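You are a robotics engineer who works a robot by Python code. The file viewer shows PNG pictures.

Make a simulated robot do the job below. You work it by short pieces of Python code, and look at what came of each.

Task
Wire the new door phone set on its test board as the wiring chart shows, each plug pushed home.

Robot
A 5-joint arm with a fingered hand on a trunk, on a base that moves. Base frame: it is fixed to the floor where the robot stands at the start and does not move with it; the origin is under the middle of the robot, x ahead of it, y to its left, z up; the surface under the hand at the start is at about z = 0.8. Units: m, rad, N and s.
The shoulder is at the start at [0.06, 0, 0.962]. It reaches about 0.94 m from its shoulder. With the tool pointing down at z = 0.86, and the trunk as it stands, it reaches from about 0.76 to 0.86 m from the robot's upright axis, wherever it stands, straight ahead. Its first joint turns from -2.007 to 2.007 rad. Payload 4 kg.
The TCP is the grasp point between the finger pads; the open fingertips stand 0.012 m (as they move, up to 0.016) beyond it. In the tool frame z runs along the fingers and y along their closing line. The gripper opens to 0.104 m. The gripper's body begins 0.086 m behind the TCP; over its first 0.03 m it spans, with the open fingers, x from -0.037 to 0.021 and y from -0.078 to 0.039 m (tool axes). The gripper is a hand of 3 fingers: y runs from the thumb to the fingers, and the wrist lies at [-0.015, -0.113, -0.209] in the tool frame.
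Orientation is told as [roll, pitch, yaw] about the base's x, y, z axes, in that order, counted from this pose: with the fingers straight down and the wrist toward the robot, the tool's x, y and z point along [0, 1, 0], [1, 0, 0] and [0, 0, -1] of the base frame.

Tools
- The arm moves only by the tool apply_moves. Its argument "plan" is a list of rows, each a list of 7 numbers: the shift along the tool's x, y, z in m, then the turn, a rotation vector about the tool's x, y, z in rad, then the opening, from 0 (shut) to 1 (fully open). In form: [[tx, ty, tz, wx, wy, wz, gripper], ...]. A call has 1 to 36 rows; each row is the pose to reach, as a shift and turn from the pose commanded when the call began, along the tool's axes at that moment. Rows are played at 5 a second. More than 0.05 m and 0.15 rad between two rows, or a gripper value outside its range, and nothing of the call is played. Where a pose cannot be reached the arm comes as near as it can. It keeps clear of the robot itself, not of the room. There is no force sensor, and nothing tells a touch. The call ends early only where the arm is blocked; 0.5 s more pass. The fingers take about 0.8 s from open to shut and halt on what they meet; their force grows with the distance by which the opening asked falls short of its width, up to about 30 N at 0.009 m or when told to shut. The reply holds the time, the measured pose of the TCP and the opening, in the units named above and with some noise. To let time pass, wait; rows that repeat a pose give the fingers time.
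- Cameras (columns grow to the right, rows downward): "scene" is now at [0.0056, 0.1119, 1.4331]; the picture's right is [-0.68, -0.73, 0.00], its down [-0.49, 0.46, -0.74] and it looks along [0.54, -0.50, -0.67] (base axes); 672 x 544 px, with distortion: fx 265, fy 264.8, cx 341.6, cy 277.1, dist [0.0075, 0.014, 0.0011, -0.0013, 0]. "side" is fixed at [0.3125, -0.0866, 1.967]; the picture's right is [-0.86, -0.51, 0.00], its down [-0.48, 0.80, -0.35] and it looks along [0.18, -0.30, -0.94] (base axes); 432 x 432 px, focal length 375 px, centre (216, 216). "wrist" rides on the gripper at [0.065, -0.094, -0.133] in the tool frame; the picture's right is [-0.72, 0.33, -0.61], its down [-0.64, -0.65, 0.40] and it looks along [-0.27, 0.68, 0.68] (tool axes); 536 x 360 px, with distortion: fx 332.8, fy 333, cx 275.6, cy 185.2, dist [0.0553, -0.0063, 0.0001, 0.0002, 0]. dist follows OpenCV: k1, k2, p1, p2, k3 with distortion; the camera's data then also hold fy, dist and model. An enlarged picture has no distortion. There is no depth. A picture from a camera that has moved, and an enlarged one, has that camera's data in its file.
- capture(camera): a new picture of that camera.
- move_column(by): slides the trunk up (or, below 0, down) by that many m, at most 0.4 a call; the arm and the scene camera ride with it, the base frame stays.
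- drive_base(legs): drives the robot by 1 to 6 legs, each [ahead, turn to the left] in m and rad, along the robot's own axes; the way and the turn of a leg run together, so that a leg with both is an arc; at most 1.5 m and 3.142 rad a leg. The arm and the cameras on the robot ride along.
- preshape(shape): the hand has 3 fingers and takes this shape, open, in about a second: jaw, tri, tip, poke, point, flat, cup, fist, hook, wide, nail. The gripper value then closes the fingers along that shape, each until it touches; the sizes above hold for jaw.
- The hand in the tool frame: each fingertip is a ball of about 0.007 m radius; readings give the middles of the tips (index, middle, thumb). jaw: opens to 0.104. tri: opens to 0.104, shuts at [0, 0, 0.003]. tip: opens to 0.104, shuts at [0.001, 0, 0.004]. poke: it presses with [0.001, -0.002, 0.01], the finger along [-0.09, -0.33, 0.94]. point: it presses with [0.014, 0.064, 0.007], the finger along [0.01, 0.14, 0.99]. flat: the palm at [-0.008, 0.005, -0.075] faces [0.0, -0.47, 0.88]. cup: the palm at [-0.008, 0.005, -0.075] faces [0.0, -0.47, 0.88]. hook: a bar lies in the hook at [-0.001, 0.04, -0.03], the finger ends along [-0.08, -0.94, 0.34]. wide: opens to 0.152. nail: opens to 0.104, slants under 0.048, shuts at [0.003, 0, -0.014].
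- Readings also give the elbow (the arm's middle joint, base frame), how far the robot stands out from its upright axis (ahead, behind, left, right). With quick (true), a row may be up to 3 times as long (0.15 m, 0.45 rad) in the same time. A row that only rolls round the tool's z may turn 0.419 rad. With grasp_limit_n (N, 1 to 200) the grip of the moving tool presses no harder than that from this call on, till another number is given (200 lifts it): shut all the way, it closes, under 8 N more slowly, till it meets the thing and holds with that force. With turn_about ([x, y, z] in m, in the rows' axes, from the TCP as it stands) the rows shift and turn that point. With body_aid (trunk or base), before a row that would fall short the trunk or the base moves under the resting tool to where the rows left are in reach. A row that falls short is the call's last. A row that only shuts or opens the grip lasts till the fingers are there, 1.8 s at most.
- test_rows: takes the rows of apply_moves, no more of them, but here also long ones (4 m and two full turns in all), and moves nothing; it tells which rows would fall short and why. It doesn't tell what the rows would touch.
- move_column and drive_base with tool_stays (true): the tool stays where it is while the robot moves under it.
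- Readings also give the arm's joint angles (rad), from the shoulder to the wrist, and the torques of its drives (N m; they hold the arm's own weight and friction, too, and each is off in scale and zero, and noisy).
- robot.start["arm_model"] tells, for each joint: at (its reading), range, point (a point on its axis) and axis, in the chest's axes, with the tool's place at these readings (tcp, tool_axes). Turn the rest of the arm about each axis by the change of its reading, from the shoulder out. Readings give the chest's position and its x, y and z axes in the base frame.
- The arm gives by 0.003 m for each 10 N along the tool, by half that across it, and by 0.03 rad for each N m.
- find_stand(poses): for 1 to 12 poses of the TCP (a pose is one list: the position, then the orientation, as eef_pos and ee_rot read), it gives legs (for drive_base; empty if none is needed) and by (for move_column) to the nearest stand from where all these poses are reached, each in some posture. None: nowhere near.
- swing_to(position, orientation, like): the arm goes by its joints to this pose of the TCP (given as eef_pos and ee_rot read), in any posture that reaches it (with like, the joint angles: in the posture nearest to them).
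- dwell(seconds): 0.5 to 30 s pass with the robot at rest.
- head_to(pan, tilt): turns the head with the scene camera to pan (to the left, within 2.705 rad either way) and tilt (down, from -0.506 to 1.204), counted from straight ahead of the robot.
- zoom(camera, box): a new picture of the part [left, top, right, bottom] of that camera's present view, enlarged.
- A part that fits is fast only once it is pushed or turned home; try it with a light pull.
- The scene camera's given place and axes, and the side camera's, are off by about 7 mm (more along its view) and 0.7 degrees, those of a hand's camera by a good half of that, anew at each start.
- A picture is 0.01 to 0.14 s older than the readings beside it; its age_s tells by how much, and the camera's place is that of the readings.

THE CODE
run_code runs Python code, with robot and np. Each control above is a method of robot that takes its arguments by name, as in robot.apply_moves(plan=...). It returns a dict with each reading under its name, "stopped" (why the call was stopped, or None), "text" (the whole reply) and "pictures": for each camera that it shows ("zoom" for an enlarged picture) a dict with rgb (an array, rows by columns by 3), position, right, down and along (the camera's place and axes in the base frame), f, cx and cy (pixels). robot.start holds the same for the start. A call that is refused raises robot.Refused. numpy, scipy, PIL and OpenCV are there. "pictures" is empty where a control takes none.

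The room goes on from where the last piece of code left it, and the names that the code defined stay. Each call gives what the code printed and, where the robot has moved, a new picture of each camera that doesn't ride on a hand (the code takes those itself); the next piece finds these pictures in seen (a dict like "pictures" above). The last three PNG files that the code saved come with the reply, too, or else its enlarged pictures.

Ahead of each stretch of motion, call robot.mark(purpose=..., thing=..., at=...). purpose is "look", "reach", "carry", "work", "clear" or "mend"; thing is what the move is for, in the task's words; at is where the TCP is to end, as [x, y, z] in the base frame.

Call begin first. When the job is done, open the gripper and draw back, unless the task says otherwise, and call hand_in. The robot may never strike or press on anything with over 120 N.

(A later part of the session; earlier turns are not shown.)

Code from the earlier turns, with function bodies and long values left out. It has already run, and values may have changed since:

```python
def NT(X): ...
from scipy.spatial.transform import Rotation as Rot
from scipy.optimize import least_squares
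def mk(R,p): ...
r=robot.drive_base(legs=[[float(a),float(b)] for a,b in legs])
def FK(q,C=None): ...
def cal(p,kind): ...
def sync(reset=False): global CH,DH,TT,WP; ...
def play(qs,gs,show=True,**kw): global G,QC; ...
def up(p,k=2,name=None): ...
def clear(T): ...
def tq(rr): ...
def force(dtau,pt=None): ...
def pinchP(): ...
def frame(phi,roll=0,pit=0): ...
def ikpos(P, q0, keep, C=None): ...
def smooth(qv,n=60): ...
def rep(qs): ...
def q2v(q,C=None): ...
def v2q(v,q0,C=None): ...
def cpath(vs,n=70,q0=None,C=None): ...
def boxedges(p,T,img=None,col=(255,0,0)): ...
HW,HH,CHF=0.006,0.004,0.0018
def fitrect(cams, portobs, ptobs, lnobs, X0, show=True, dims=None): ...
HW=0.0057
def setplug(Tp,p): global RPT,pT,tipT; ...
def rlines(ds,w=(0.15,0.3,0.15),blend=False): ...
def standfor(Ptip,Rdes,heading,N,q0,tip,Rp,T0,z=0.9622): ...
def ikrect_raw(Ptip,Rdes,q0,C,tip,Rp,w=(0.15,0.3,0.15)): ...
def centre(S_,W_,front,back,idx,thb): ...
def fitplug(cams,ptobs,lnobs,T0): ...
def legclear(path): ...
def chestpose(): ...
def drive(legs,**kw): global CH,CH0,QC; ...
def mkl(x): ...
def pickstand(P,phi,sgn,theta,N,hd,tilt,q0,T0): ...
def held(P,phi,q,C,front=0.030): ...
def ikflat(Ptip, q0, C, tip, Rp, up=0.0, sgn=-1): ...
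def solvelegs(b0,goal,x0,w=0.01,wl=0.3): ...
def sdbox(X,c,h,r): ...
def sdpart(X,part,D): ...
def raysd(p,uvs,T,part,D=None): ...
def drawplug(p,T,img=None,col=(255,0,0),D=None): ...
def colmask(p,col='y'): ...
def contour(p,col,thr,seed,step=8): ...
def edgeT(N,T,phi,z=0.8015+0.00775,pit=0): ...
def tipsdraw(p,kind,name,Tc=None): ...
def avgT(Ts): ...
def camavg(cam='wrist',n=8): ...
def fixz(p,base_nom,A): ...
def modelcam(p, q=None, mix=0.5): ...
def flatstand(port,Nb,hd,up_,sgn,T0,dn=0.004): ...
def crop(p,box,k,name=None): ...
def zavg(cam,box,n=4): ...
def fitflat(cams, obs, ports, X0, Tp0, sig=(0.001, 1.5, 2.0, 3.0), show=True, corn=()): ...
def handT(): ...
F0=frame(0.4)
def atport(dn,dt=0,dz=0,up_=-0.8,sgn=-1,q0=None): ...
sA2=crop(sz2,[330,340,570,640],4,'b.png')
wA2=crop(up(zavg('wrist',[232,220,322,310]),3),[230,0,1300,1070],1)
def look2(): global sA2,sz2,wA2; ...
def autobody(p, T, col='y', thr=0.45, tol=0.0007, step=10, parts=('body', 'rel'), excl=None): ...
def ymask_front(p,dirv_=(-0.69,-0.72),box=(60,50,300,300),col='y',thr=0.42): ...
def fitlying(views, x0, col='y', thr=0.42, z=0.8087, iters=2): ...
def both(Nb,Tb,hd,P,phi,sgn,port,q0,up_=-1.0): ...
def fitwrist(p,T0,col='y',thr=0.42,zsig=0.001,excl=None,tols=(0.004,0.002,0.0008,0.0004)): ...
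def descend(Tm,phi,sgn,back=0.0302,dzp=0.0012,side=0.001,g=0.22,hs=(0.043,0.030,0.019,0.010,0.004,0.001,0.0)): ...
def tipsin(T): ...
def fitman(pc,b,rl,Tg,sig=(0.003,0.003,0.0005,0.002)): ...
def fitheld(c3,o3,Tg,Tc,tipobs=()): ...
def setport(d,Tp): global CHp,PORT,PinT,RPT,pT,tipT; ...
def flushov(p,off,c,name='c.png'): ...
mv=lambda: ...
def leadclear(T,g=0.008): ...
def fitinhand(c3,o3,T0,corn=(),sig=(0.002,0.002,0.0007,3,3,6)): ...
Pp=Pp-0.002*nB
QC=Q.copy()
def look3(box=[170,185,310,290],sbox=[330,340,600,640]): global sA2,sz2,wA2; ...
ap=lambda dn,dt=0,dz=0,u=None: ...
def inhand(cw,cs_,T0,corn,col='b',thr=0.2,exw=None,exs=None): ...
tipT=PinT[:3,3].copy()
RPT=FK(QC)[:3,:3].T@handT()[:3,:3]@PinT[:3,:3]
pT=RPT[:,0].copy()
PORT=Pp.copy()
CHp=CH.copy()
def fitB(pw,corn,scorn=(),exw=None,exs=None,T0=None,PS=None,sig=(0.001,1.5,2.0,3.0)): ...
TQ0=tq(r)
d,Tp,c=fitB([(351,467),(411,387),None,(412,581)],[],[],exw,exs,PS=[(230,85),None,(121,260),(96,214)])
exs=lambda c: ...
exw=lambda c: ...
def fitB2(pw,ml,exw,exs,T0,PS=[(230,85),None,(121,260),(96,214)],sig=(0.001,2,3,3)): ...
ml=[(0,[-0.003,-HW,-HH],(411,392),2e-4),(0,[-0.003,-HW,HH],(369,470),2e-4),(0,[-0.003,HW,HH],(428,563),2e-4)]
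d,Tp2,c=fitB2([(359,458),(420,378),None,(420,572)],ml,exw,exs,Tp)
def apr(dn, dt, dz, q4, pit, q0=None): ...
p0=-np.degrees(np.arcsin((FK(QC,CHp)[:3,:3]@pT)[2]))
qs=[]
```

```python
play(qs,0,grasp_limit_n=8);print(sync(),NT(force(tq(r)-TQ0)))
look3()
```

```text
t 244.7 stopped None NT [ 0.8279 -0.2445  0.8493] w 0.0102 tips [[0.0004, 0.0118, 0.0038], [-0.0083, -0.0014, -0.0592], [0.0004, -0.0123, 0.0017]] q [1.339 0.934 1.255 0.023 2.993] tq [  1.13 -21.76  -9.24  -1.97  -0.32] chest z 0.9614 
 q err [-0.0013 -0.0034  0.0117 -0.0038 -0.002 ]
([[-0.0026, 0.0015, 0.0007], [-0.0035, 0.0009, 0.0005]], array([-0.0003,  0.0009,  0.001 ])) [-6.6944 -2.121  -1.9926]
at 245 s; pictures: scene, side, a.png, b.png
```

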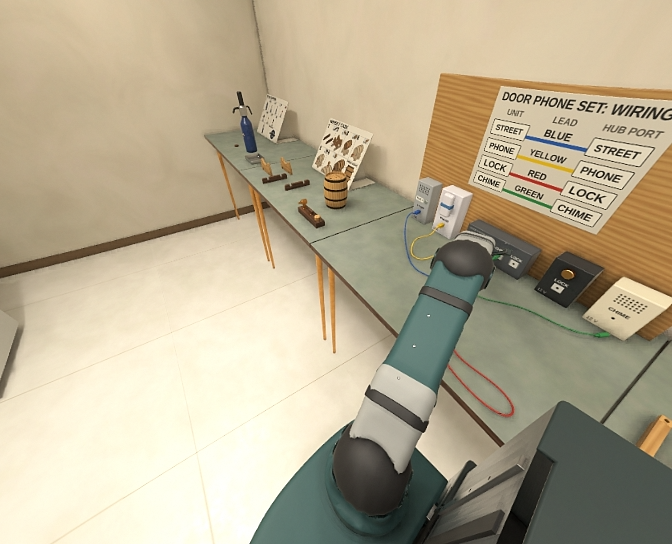

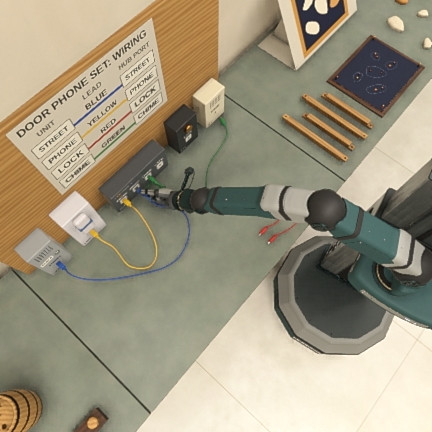

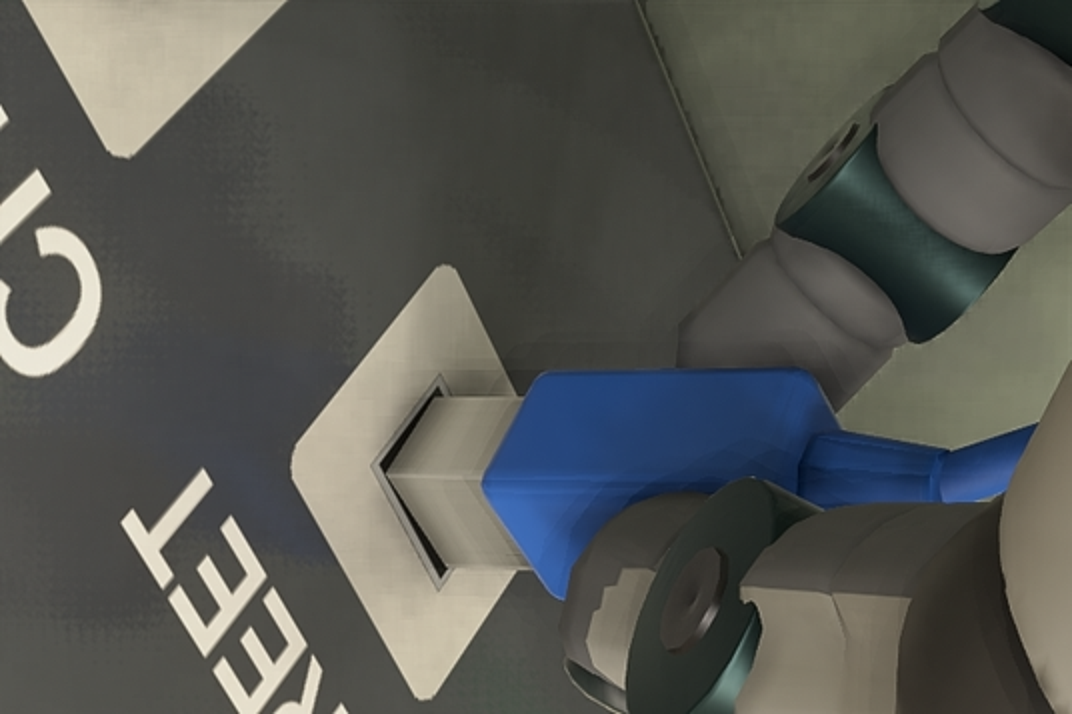

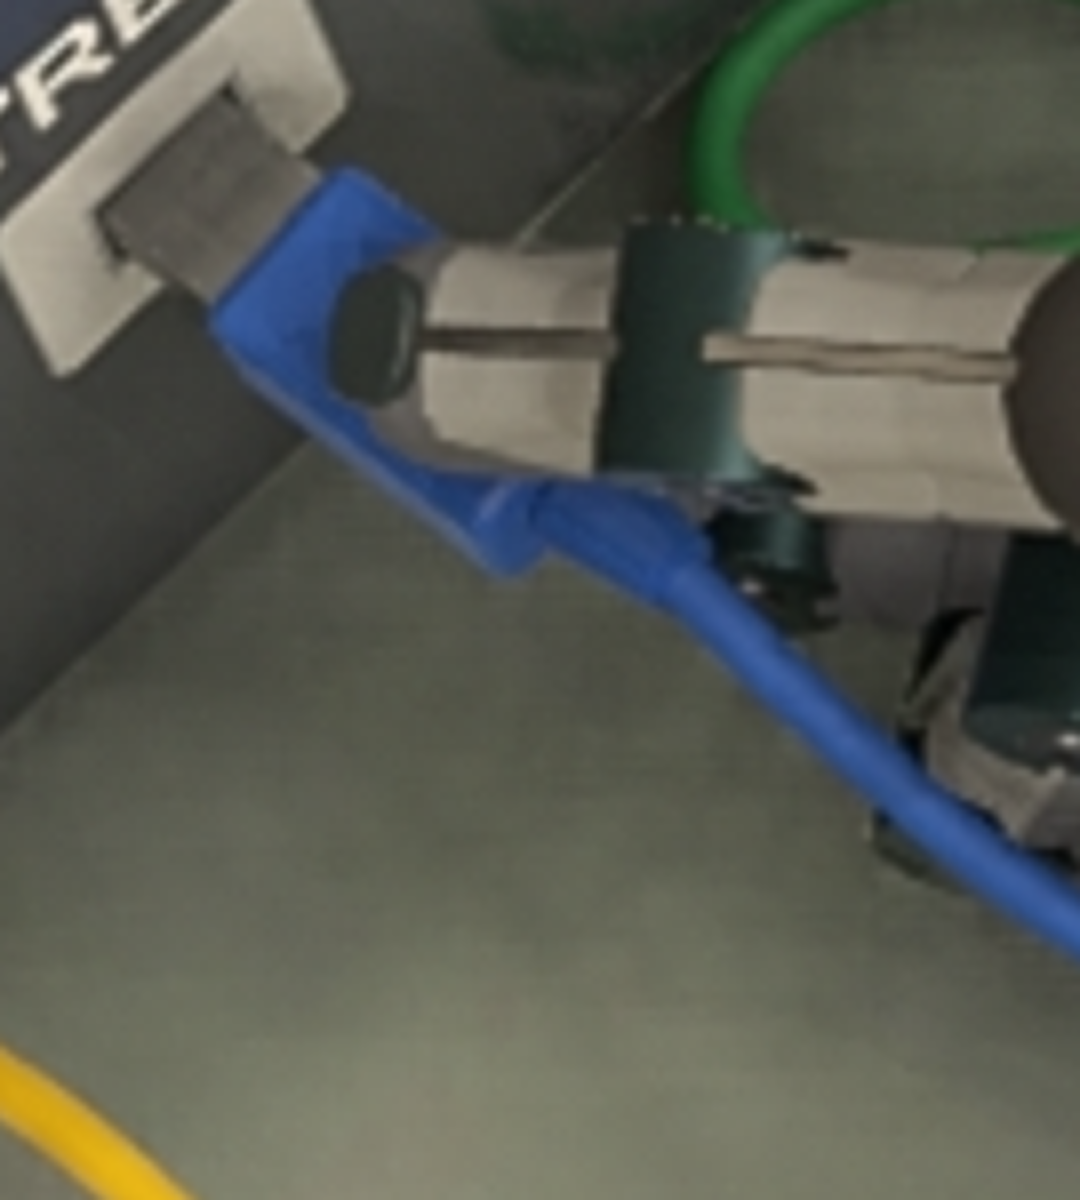

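```python
qs=[ap(0.008,-0.0002,0.0018,0.2),ap(0.0092,0.0,0.0018,0.2),ap(0.0104,0.0002,0.0018,0.2)]
play(qs,0,grasp_limit_n=12);print(sync(),NT(force(tq(r)-TQ0)))
look3()
```

```text
t 245.6 stopped None NT [ 0.8283 -0.2441  0.8488] w 0.0089 tips [[0.0004, 0.0118, 0.0038], [-0.0083, -0.0014, -0.0592], [0.0, -0.0116, 0.0013]] q [1.339 0.937 1.248 0.03  2.993] tq [  0.97 -21.87 -10.27  -2.35  -0.31] chest z 0.9613 
 q err [-0.0018 -0.0077  0.0189 -0.0037 -0.002 ]
([[-0.0058, 0.0014, 0.0001], [-0.0054, 0.0012, -0.0]], array([0.0004, 0.0047, 0.0022])) [-10.4015  -4.7484  -1.5033]
at 246 s; pictures: scene, side, a.png, b.png
```

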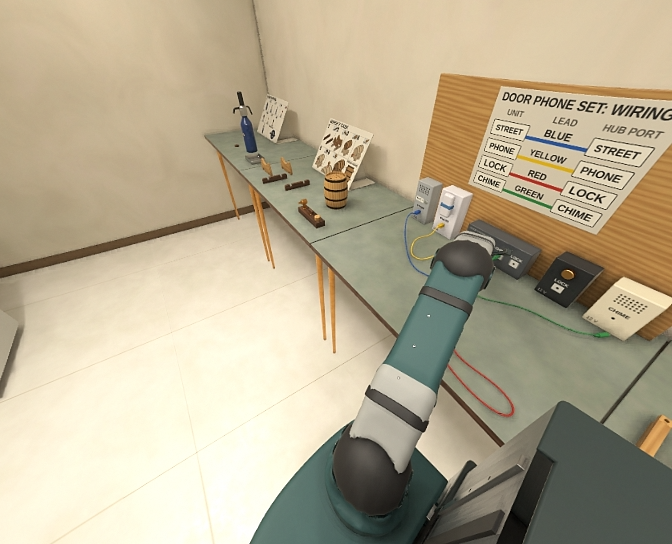

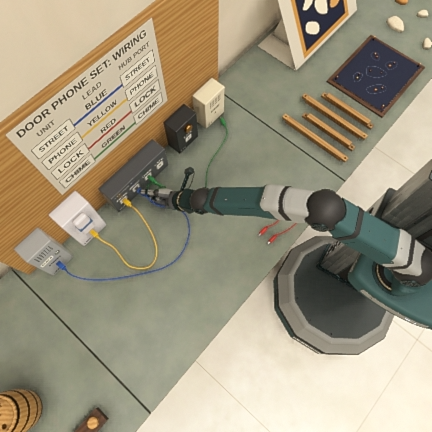

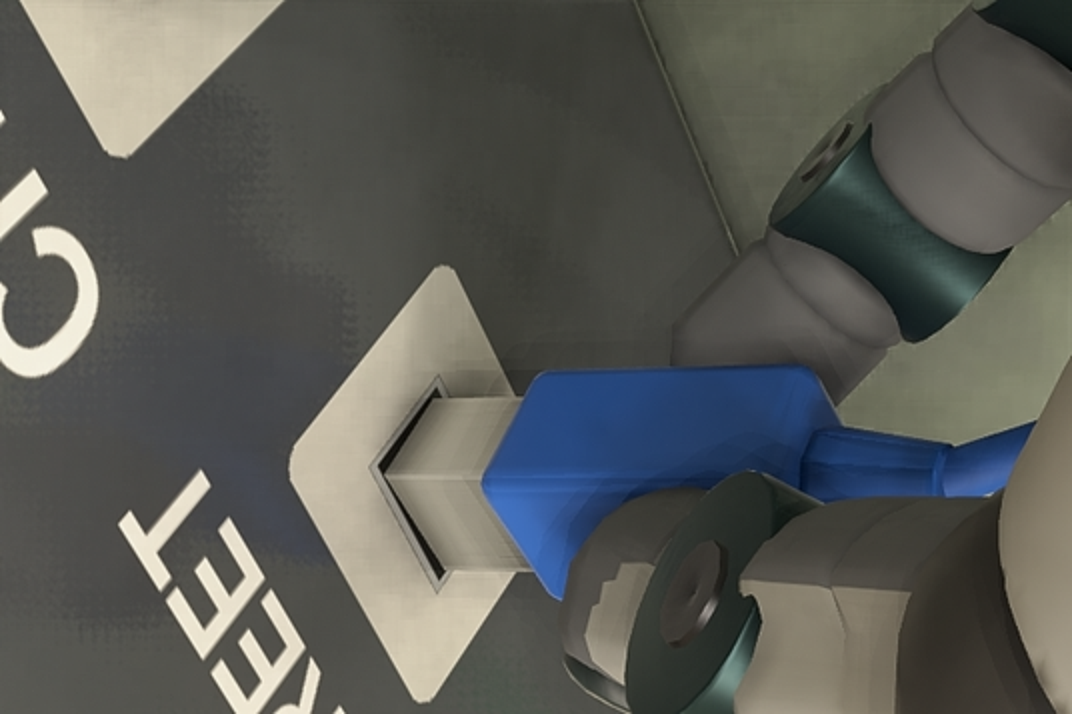

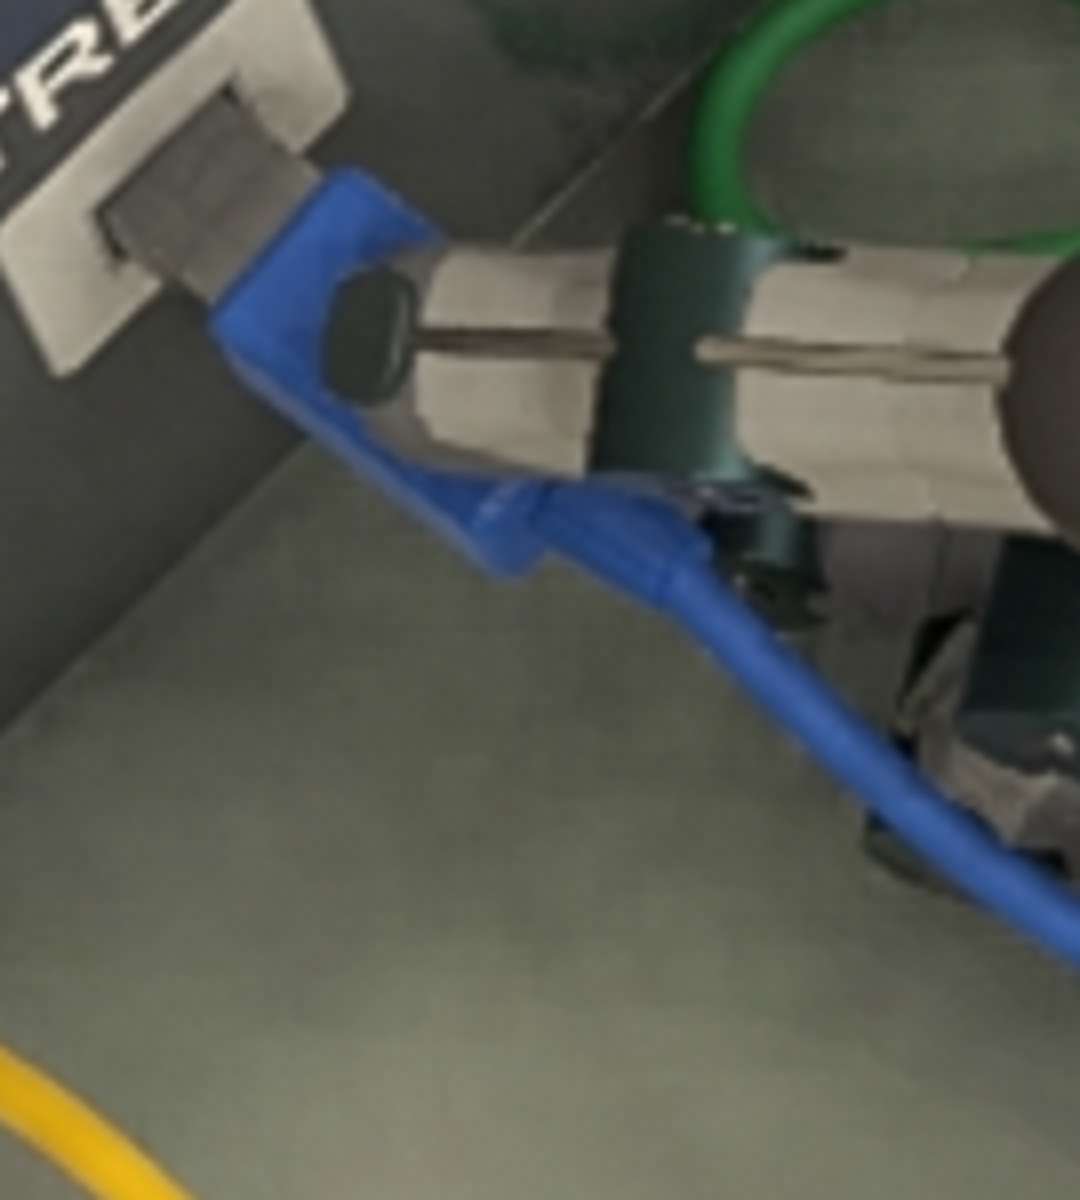

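```python
exs=lambda c:((c[:,0]>315)&(c[:,1]>232)&(c[:,1]<548)&(c[:,1]<0.85*c[:,0]+140))|(c[:,0]>665)
exw=lambda c:((c[:,0]>558)&(c[:,1]>462)&(c[:,0]<840))|((c[:,1]>490)&(c[:,0]>800))|(c[:,0]>940)
ml=[(0,[-0.003,-HW,-HH],(433,397),2e-4),(0,[-0.003,-HW,HH],(386,476),2e-4),(0,[-0.003,HW,HH],(444,571),2e-4)]
d,Tp3,c=fitB2([(378,468),(438,386),None,(437,581)],ml,exw,exs,Tp2,sig=(0.001,2,5,3))
zz=up(zavg('wrist',[210,228,255,278]),2,'c.png')
```

```text
port [ 0.858  -0.2394  0.8509] rms 0.68 max 2.5 4 shift in hand mm/deg [-0.6 -1.6 -0.8] [ 2.4 -1.   1. ] cam off [ 1.2 -0.2]
port-tip mm [-2.75  0.01 -0.21] +- [0.14 0.18 0.2 ] roll,pitch(down+),yaw [-4.  -2.6  2.3] +- [0.9 0.6 0.4]
port [ 0.858  -0.2395  0.8509] rms 0.61 max 2.5 4 shift in hand mm/deg [-0.5 -1.7 -1.3] [ 2.4 -1.9  1.4] cam off [ 1.2 -0.2]
port-tip mm [-2.89 -0.12 -0.13] +- [0.13 0.16 0.17] roll,pitch(down+),yaw [-4.  -3.4  2.7] +- [0.7 0.3 0.3]
tip in plug frame mm (along, up, across) [-29.7  -1.9 -12.2]
tip in plug frame mm (along, up, across) [-31.9  -1.8  11.2]
at 246 s; pictures: a.png, b.png, c.png
```

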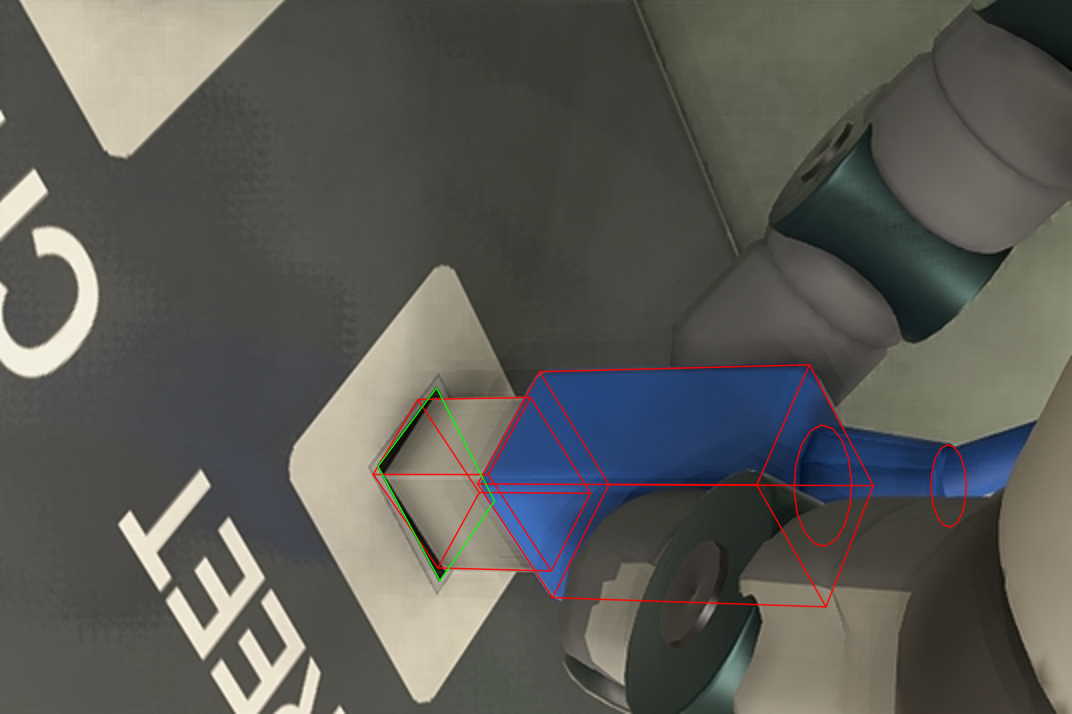

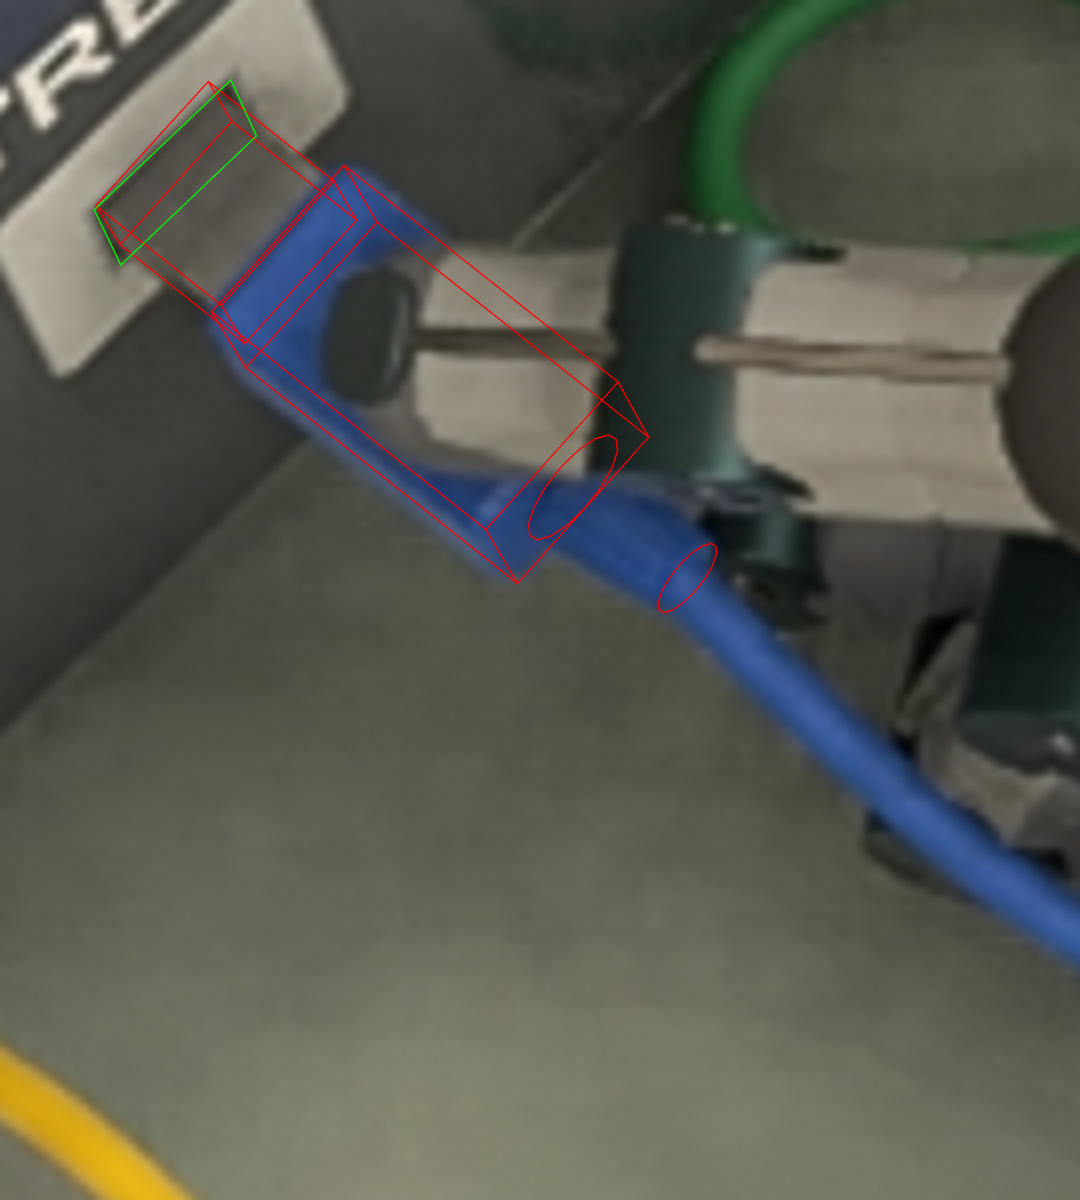

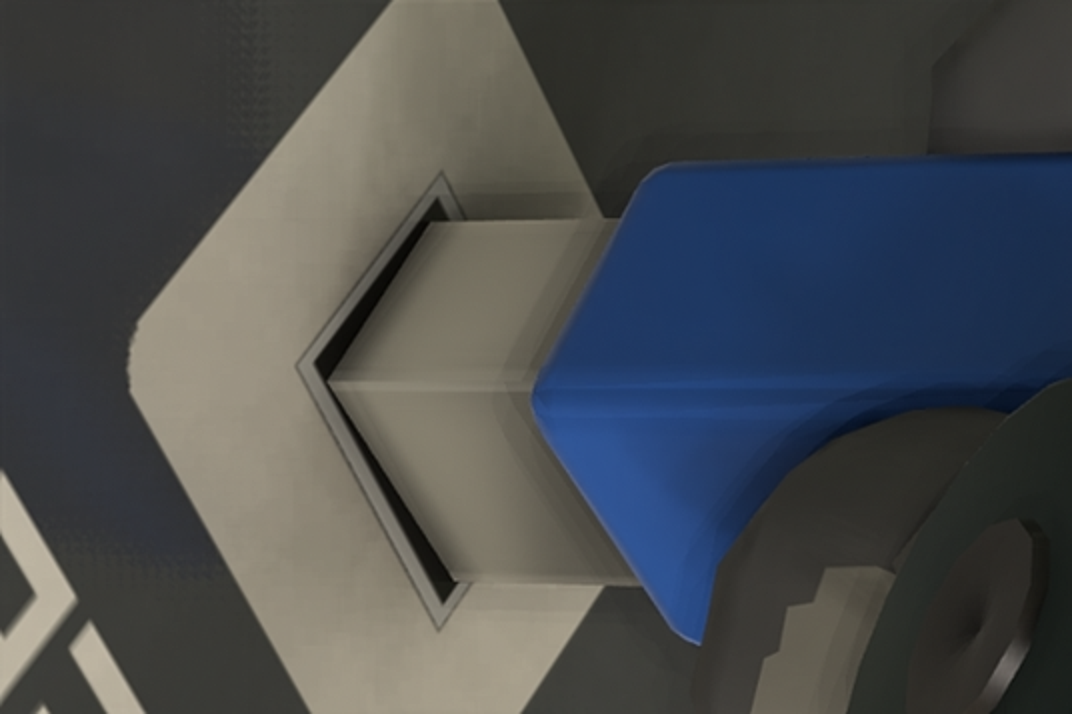

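```python
qs=[]
for q4,dt,dz in ((2.96,0.0012,0.0026),(2.91,0.0026,0.0034),(2.89,0.0030,0.0038),(2.93,0.0026,0.0038),(2.97,0.0022,0.0038),(2.995,0.0019,0.0038)):
    q,e=apr(0.0098,dt,dz,q4,p0);qs.append(q)
play(qs,0,grasp_limit_n=10);print(sync(),NT(force(tq(r)-TQ0)))
look3()
```

```text
t 247.1 stopped None NT [ 0.8282 -0.2437  0.8506] w 0.0079 tips [[0.0004, 0.0118, 0.0038], [-0.0083, -0.0014, -0.0592], [0.0004, -0.0103, 0.0039]] q [1.339 0.935 1.244 0.037 2.993] tq [  0.35 -21.62  -9.55  -2.2   -0.34] chest z 0.9614 
 q err [ 0.0003 -0.0066  0.0152 -0.0001 -0.002 ]
([[-0.0042, 0.0011, -0.0011], [-0.0051, -0.0001, -0.0002]], array([-0.0032,  0.0071,  0.001 ])) [-8.1895 -4.235  -1.5236]
at 247 s; pictures: scene, side, a.png, b.png
```

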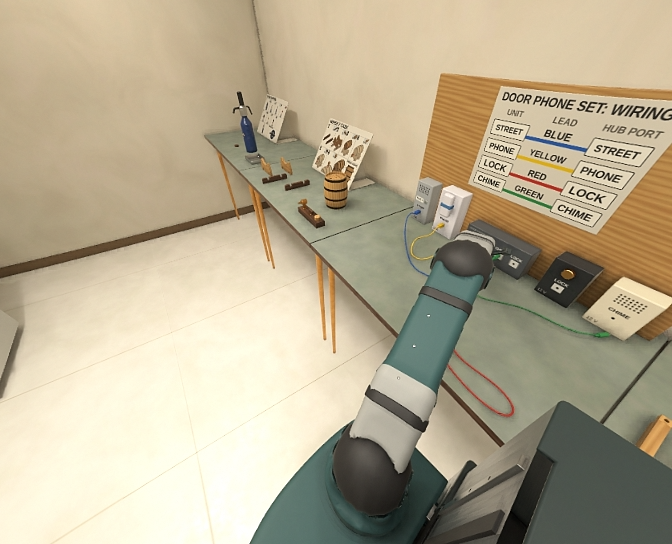

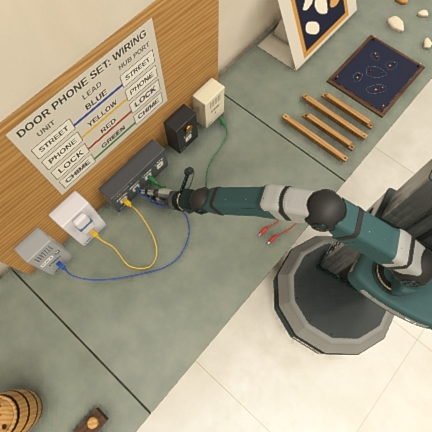

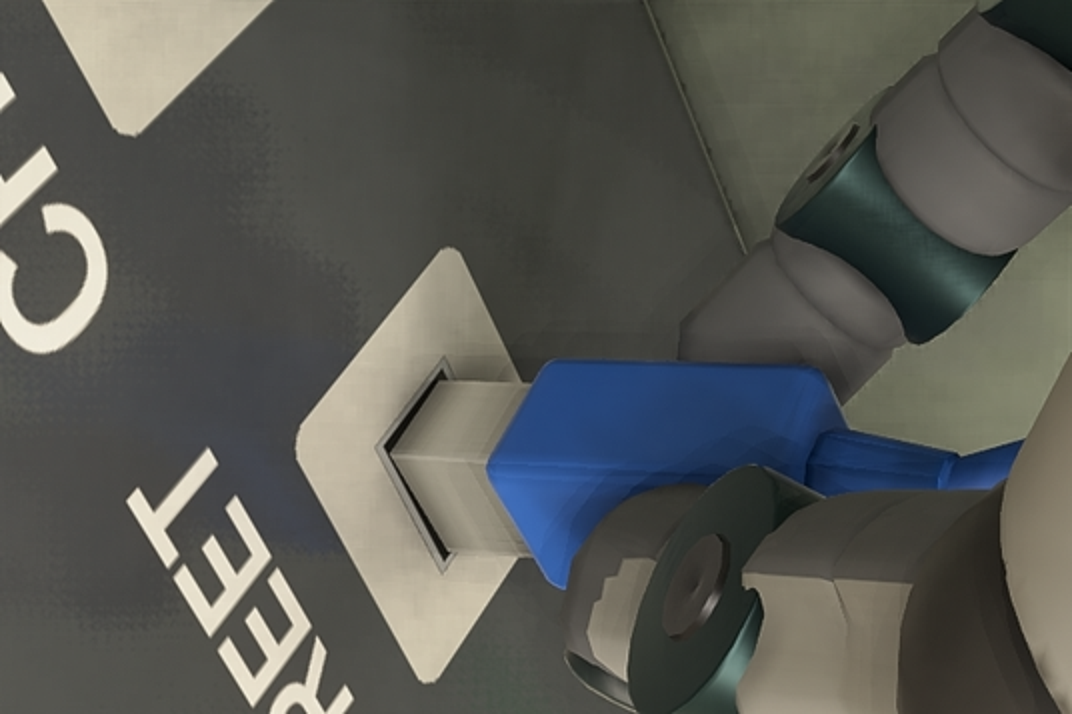

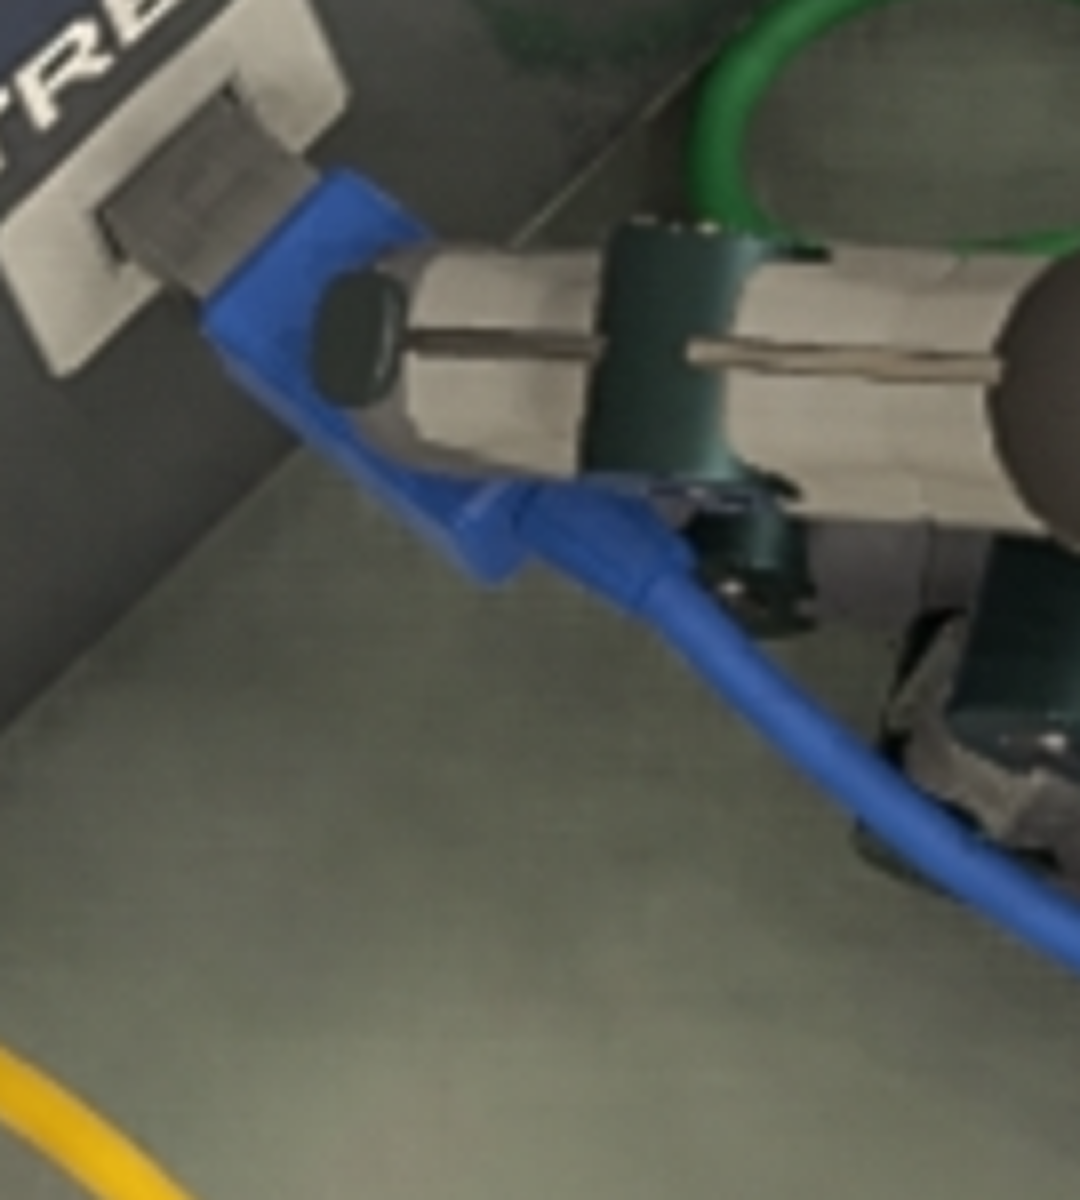

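```python
exs=lambda c:((c[:,0]>300)&(c[:,1]>232)&(c[:,1]<548)&(c[:,1]<0.85*c[:,0]+155))|(c[:,0]>650)
exw=lambda c:((c[:,0]>562)&(c[:,1]>455)&(c[:,0]<840))|((c[:,1]>484)&(c[:,0]>800))|(c[:,0]>950)
ml=[(0,[-0.003,-HW,-HH],(440,380),2e-4),(0,[-0.003,-HW,HH],(393,456),2e-4),(0,[-0.003,HW,HH],(449,552),2e-4)]
d,Tp4,c=fitB2([(385,447),(445,368),None,(444,561)],ml,exw,exs,Tp2,sig=(0.001,3,5,3))
zz=up(zavg('wrist',[210,228,255,278]),2,'c.png')
```

```text
port [ 0.8587 -0.2388  0.8504] rms 0.47 max 2.7 9 shift in hand mm/deg [ 0.4 -0.2 -0.7] [ 3.3  0.2 -0.1] cam off [0.3 0. ]
port-tip mm [-3.06 -0.17 -0.06] +- [0.13 0.15 0.16] roll,pitch(down+),yaw [-3.1 -1.4  1.1] +- [0.7 0.3 0.3]
port [ 0.8587 -0.2388  0.8504] rms 0.47 max 2.7 9 shift in hand mm/deg [ 0.4 -0.2 -0.7] [ 3.2  0.2 -0.1] cam off [0.3 0. ]
port-tip mm [-3.07 -0.16 -0.04] +- [0.13 0.15 0.16] roll,pitch(down+),yaw [-3.1 -1.3  1.1] +- [0.7 0.3 0.3]
tip in plug frame mm (along, up, across) [-29.   -2.1 -11.8]
tip in plug frame mm (along, up, across) [-29.5  -0.8  10.2]
at 247 s; pictures: a.png, b.png, c.png
```

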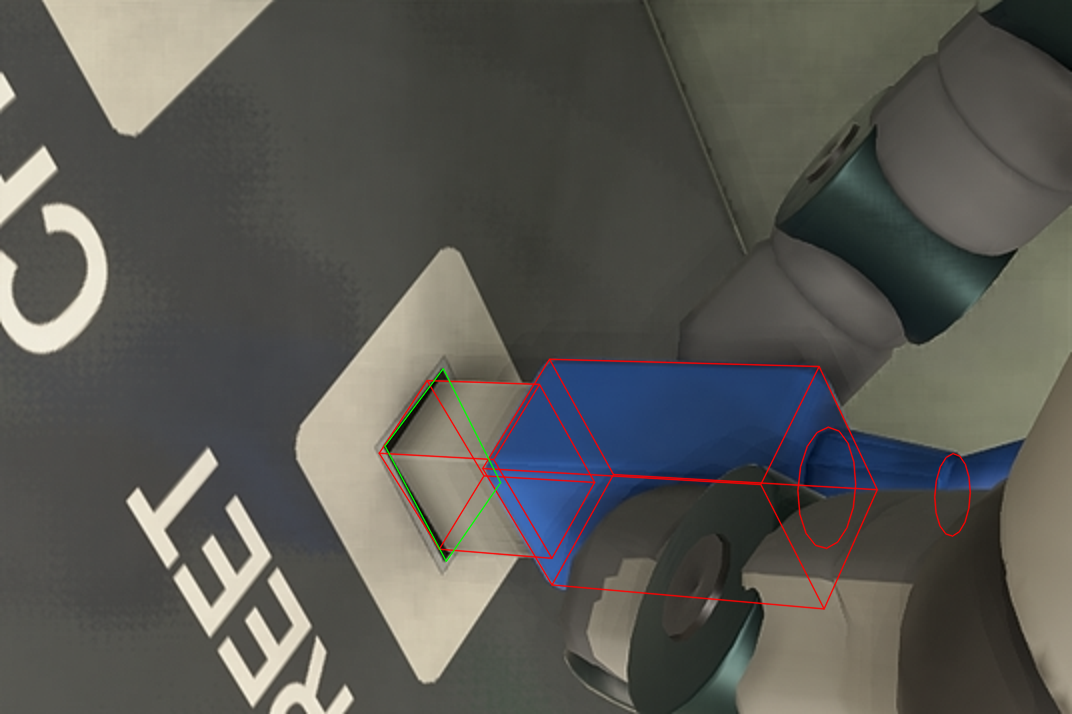

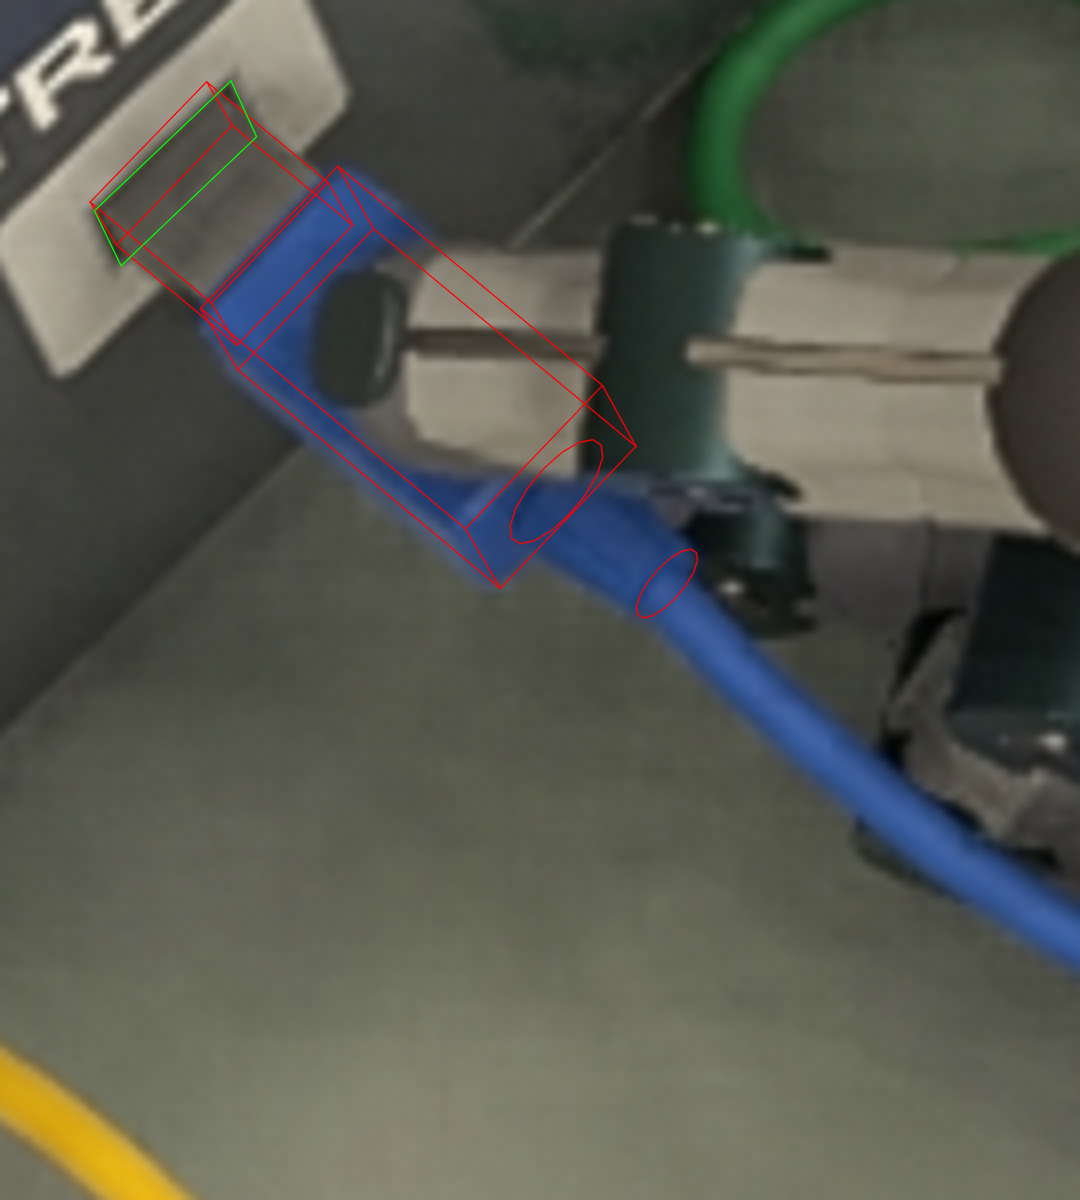

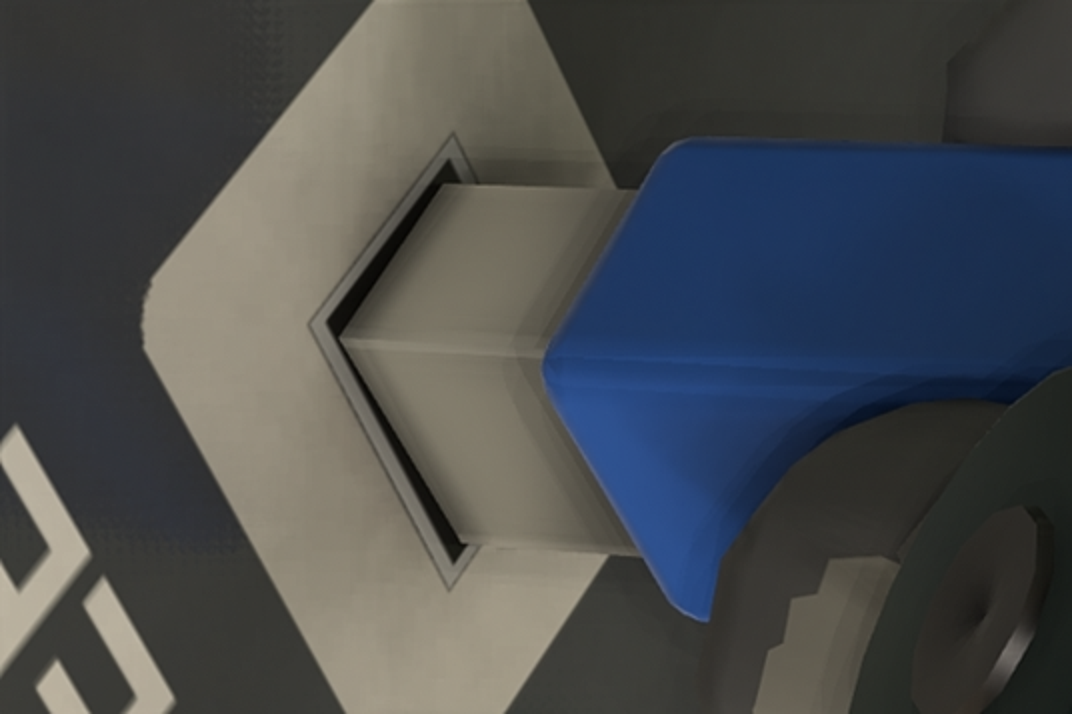

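```python
qs=[]
for q4 in (2.95,2.89,2.84,2.82,2.86,2.91,2.96,2.995):
    q,e=apr(0.0092,0.0022+0.014*(2.995-q4),0.0043,q4,p0);qs.append(q)
play(qs,0,grasp_limit_n=8);print(sync(),NT(force(tq(r)-TQ0)))
look3()
```

```text
t 249.0 stopped None NT [ 0.8317 -0.2425  0.8507] w 0.0084 tips [[0.0004, 0.0118, 0.0038], [-0.0083, -0.0014, -0.0592], [0.0001, -0.0116, 0.0029]] q [1.339 0.939 1.237 0.035 2.99 ] tq [  0.27 -20.87  -8.17  -1.43  -0.28] chest z 0.9624 
 q err [ 0.0009 -0.0004  0.0056 -0.0016 -0.005 ]
([[-0.0003, 0.0018, -0.0001], [-0.001, -0.0, -0.0006]], array([-0.0032,  0.0014,  0.0026])) [-3.6897 -1.411  -1.3066]
at 249 s; pictures: scene, side, a.png, b.png
```

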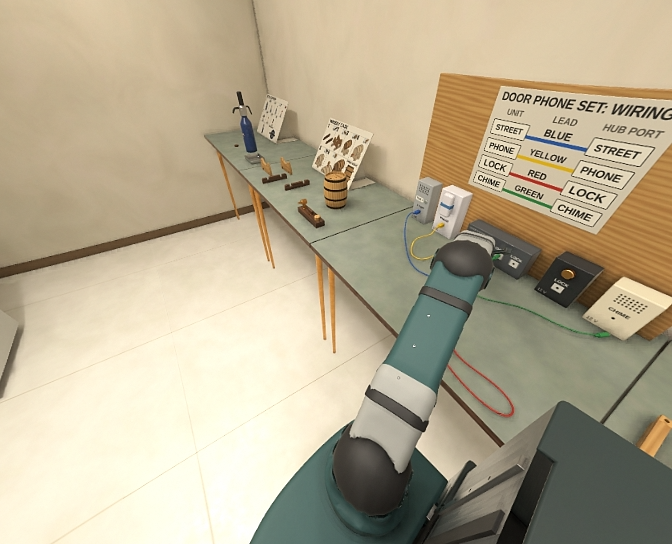

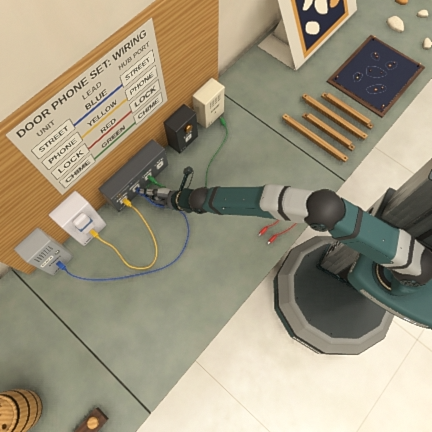

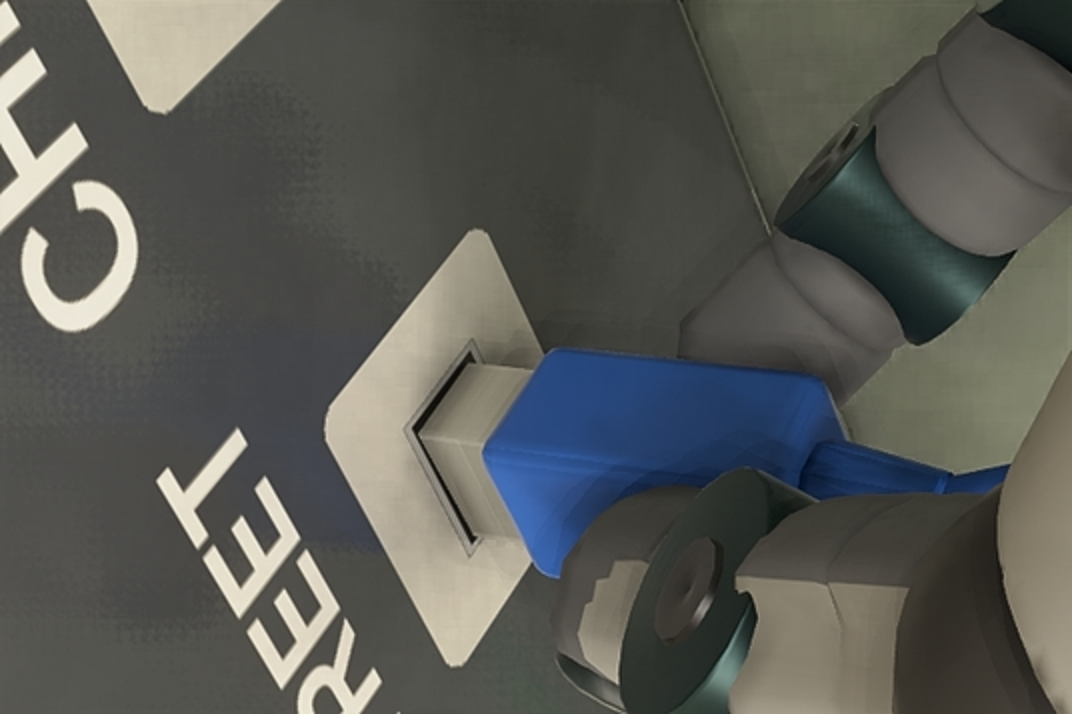

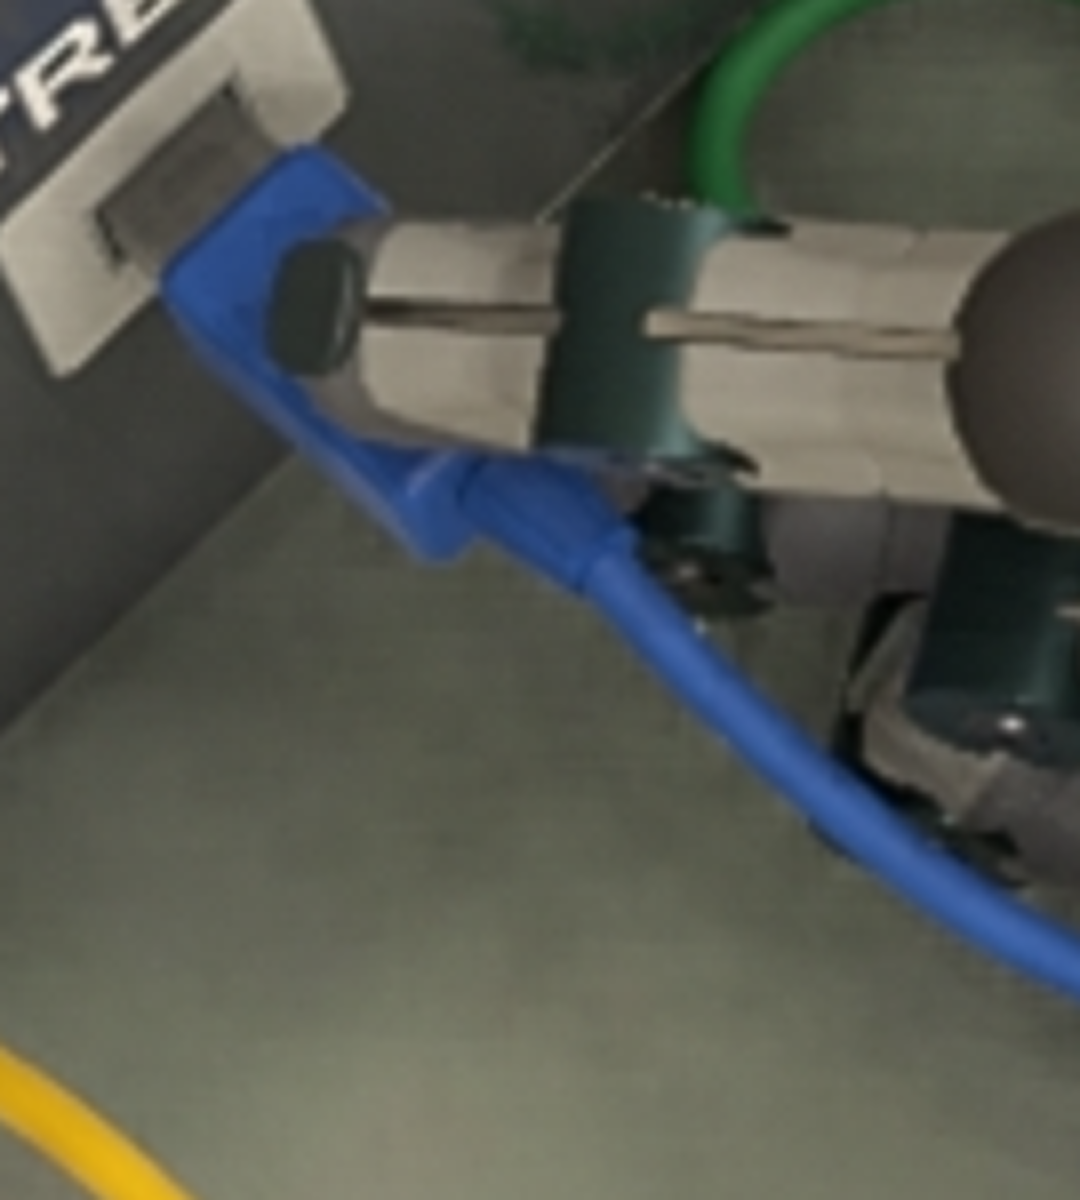

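```python
exs=lambda c:((c[:,0]>258)&(c[:,1]>205)&(c[:,1]<520)&(c[:,1]<0.85*c[:,0]+160))|(c[:,0]>595)
exw=lambda c:((c[:,0]>556)&(c[:,1]>458)&(c[:,0]<840))|((c[:,1]>486)&(c[:,0]>800))|(c[:,0]>945)
ml=[(0,[-0.0065,-HW,-HH],(468,363),3e-4),(0,[-0.0065,-HW,HH],(421,436),3e-4),(0,[-0.0065,HW,HH],(477,535),3e-4)]
T0=Tp4@mk(Rot.from_euler('z',-3,degrees=True).as_matrix(),[0.0035,0,0])
d,Tp5,c=fitB2([(413,430),(472,350),None,(471,544)],ml,exw,exs,T0,sig=(0.001,3,5,3))
```

```text
port [ 0.8592 -0.2381  0.8508] rms 0.55 max 2.6 9 shift in hand mm/deg [0.2 0.1 1.2] [0.6 1.6 0.6] cam off [-0.6 -0. ]
port-tip mm [-6.19  0.   -0.1 ] +- [0.13 0.2  0.27] roll,pitch(down+),yaw [-2.5  0.2 -1.3] +- [1.  0.8 0.4]
port [ 0.8593 -0.2381  0.8508] rms 0.5 max 2.7 9 shift in hand mm/deg [0.2 0.1 1.5] [1.1 2.4 0.5] cam off [-0.7 -0. ]
port-tip mm [-6.18  0.04  0.1 ] +- [0.12 0.17 0.17] roll,pitch(down+),yaw [-2.   1.  -1.4] +- [0.7 0.3 0.3]
tip in plug frame mm (along, up, across) [-28.9  -2.4 -11.8]
tip in plug frame mm (along, up, across) [-31.7  -1.   11.5]
at 249 s; pictures: a.png, b.png
```

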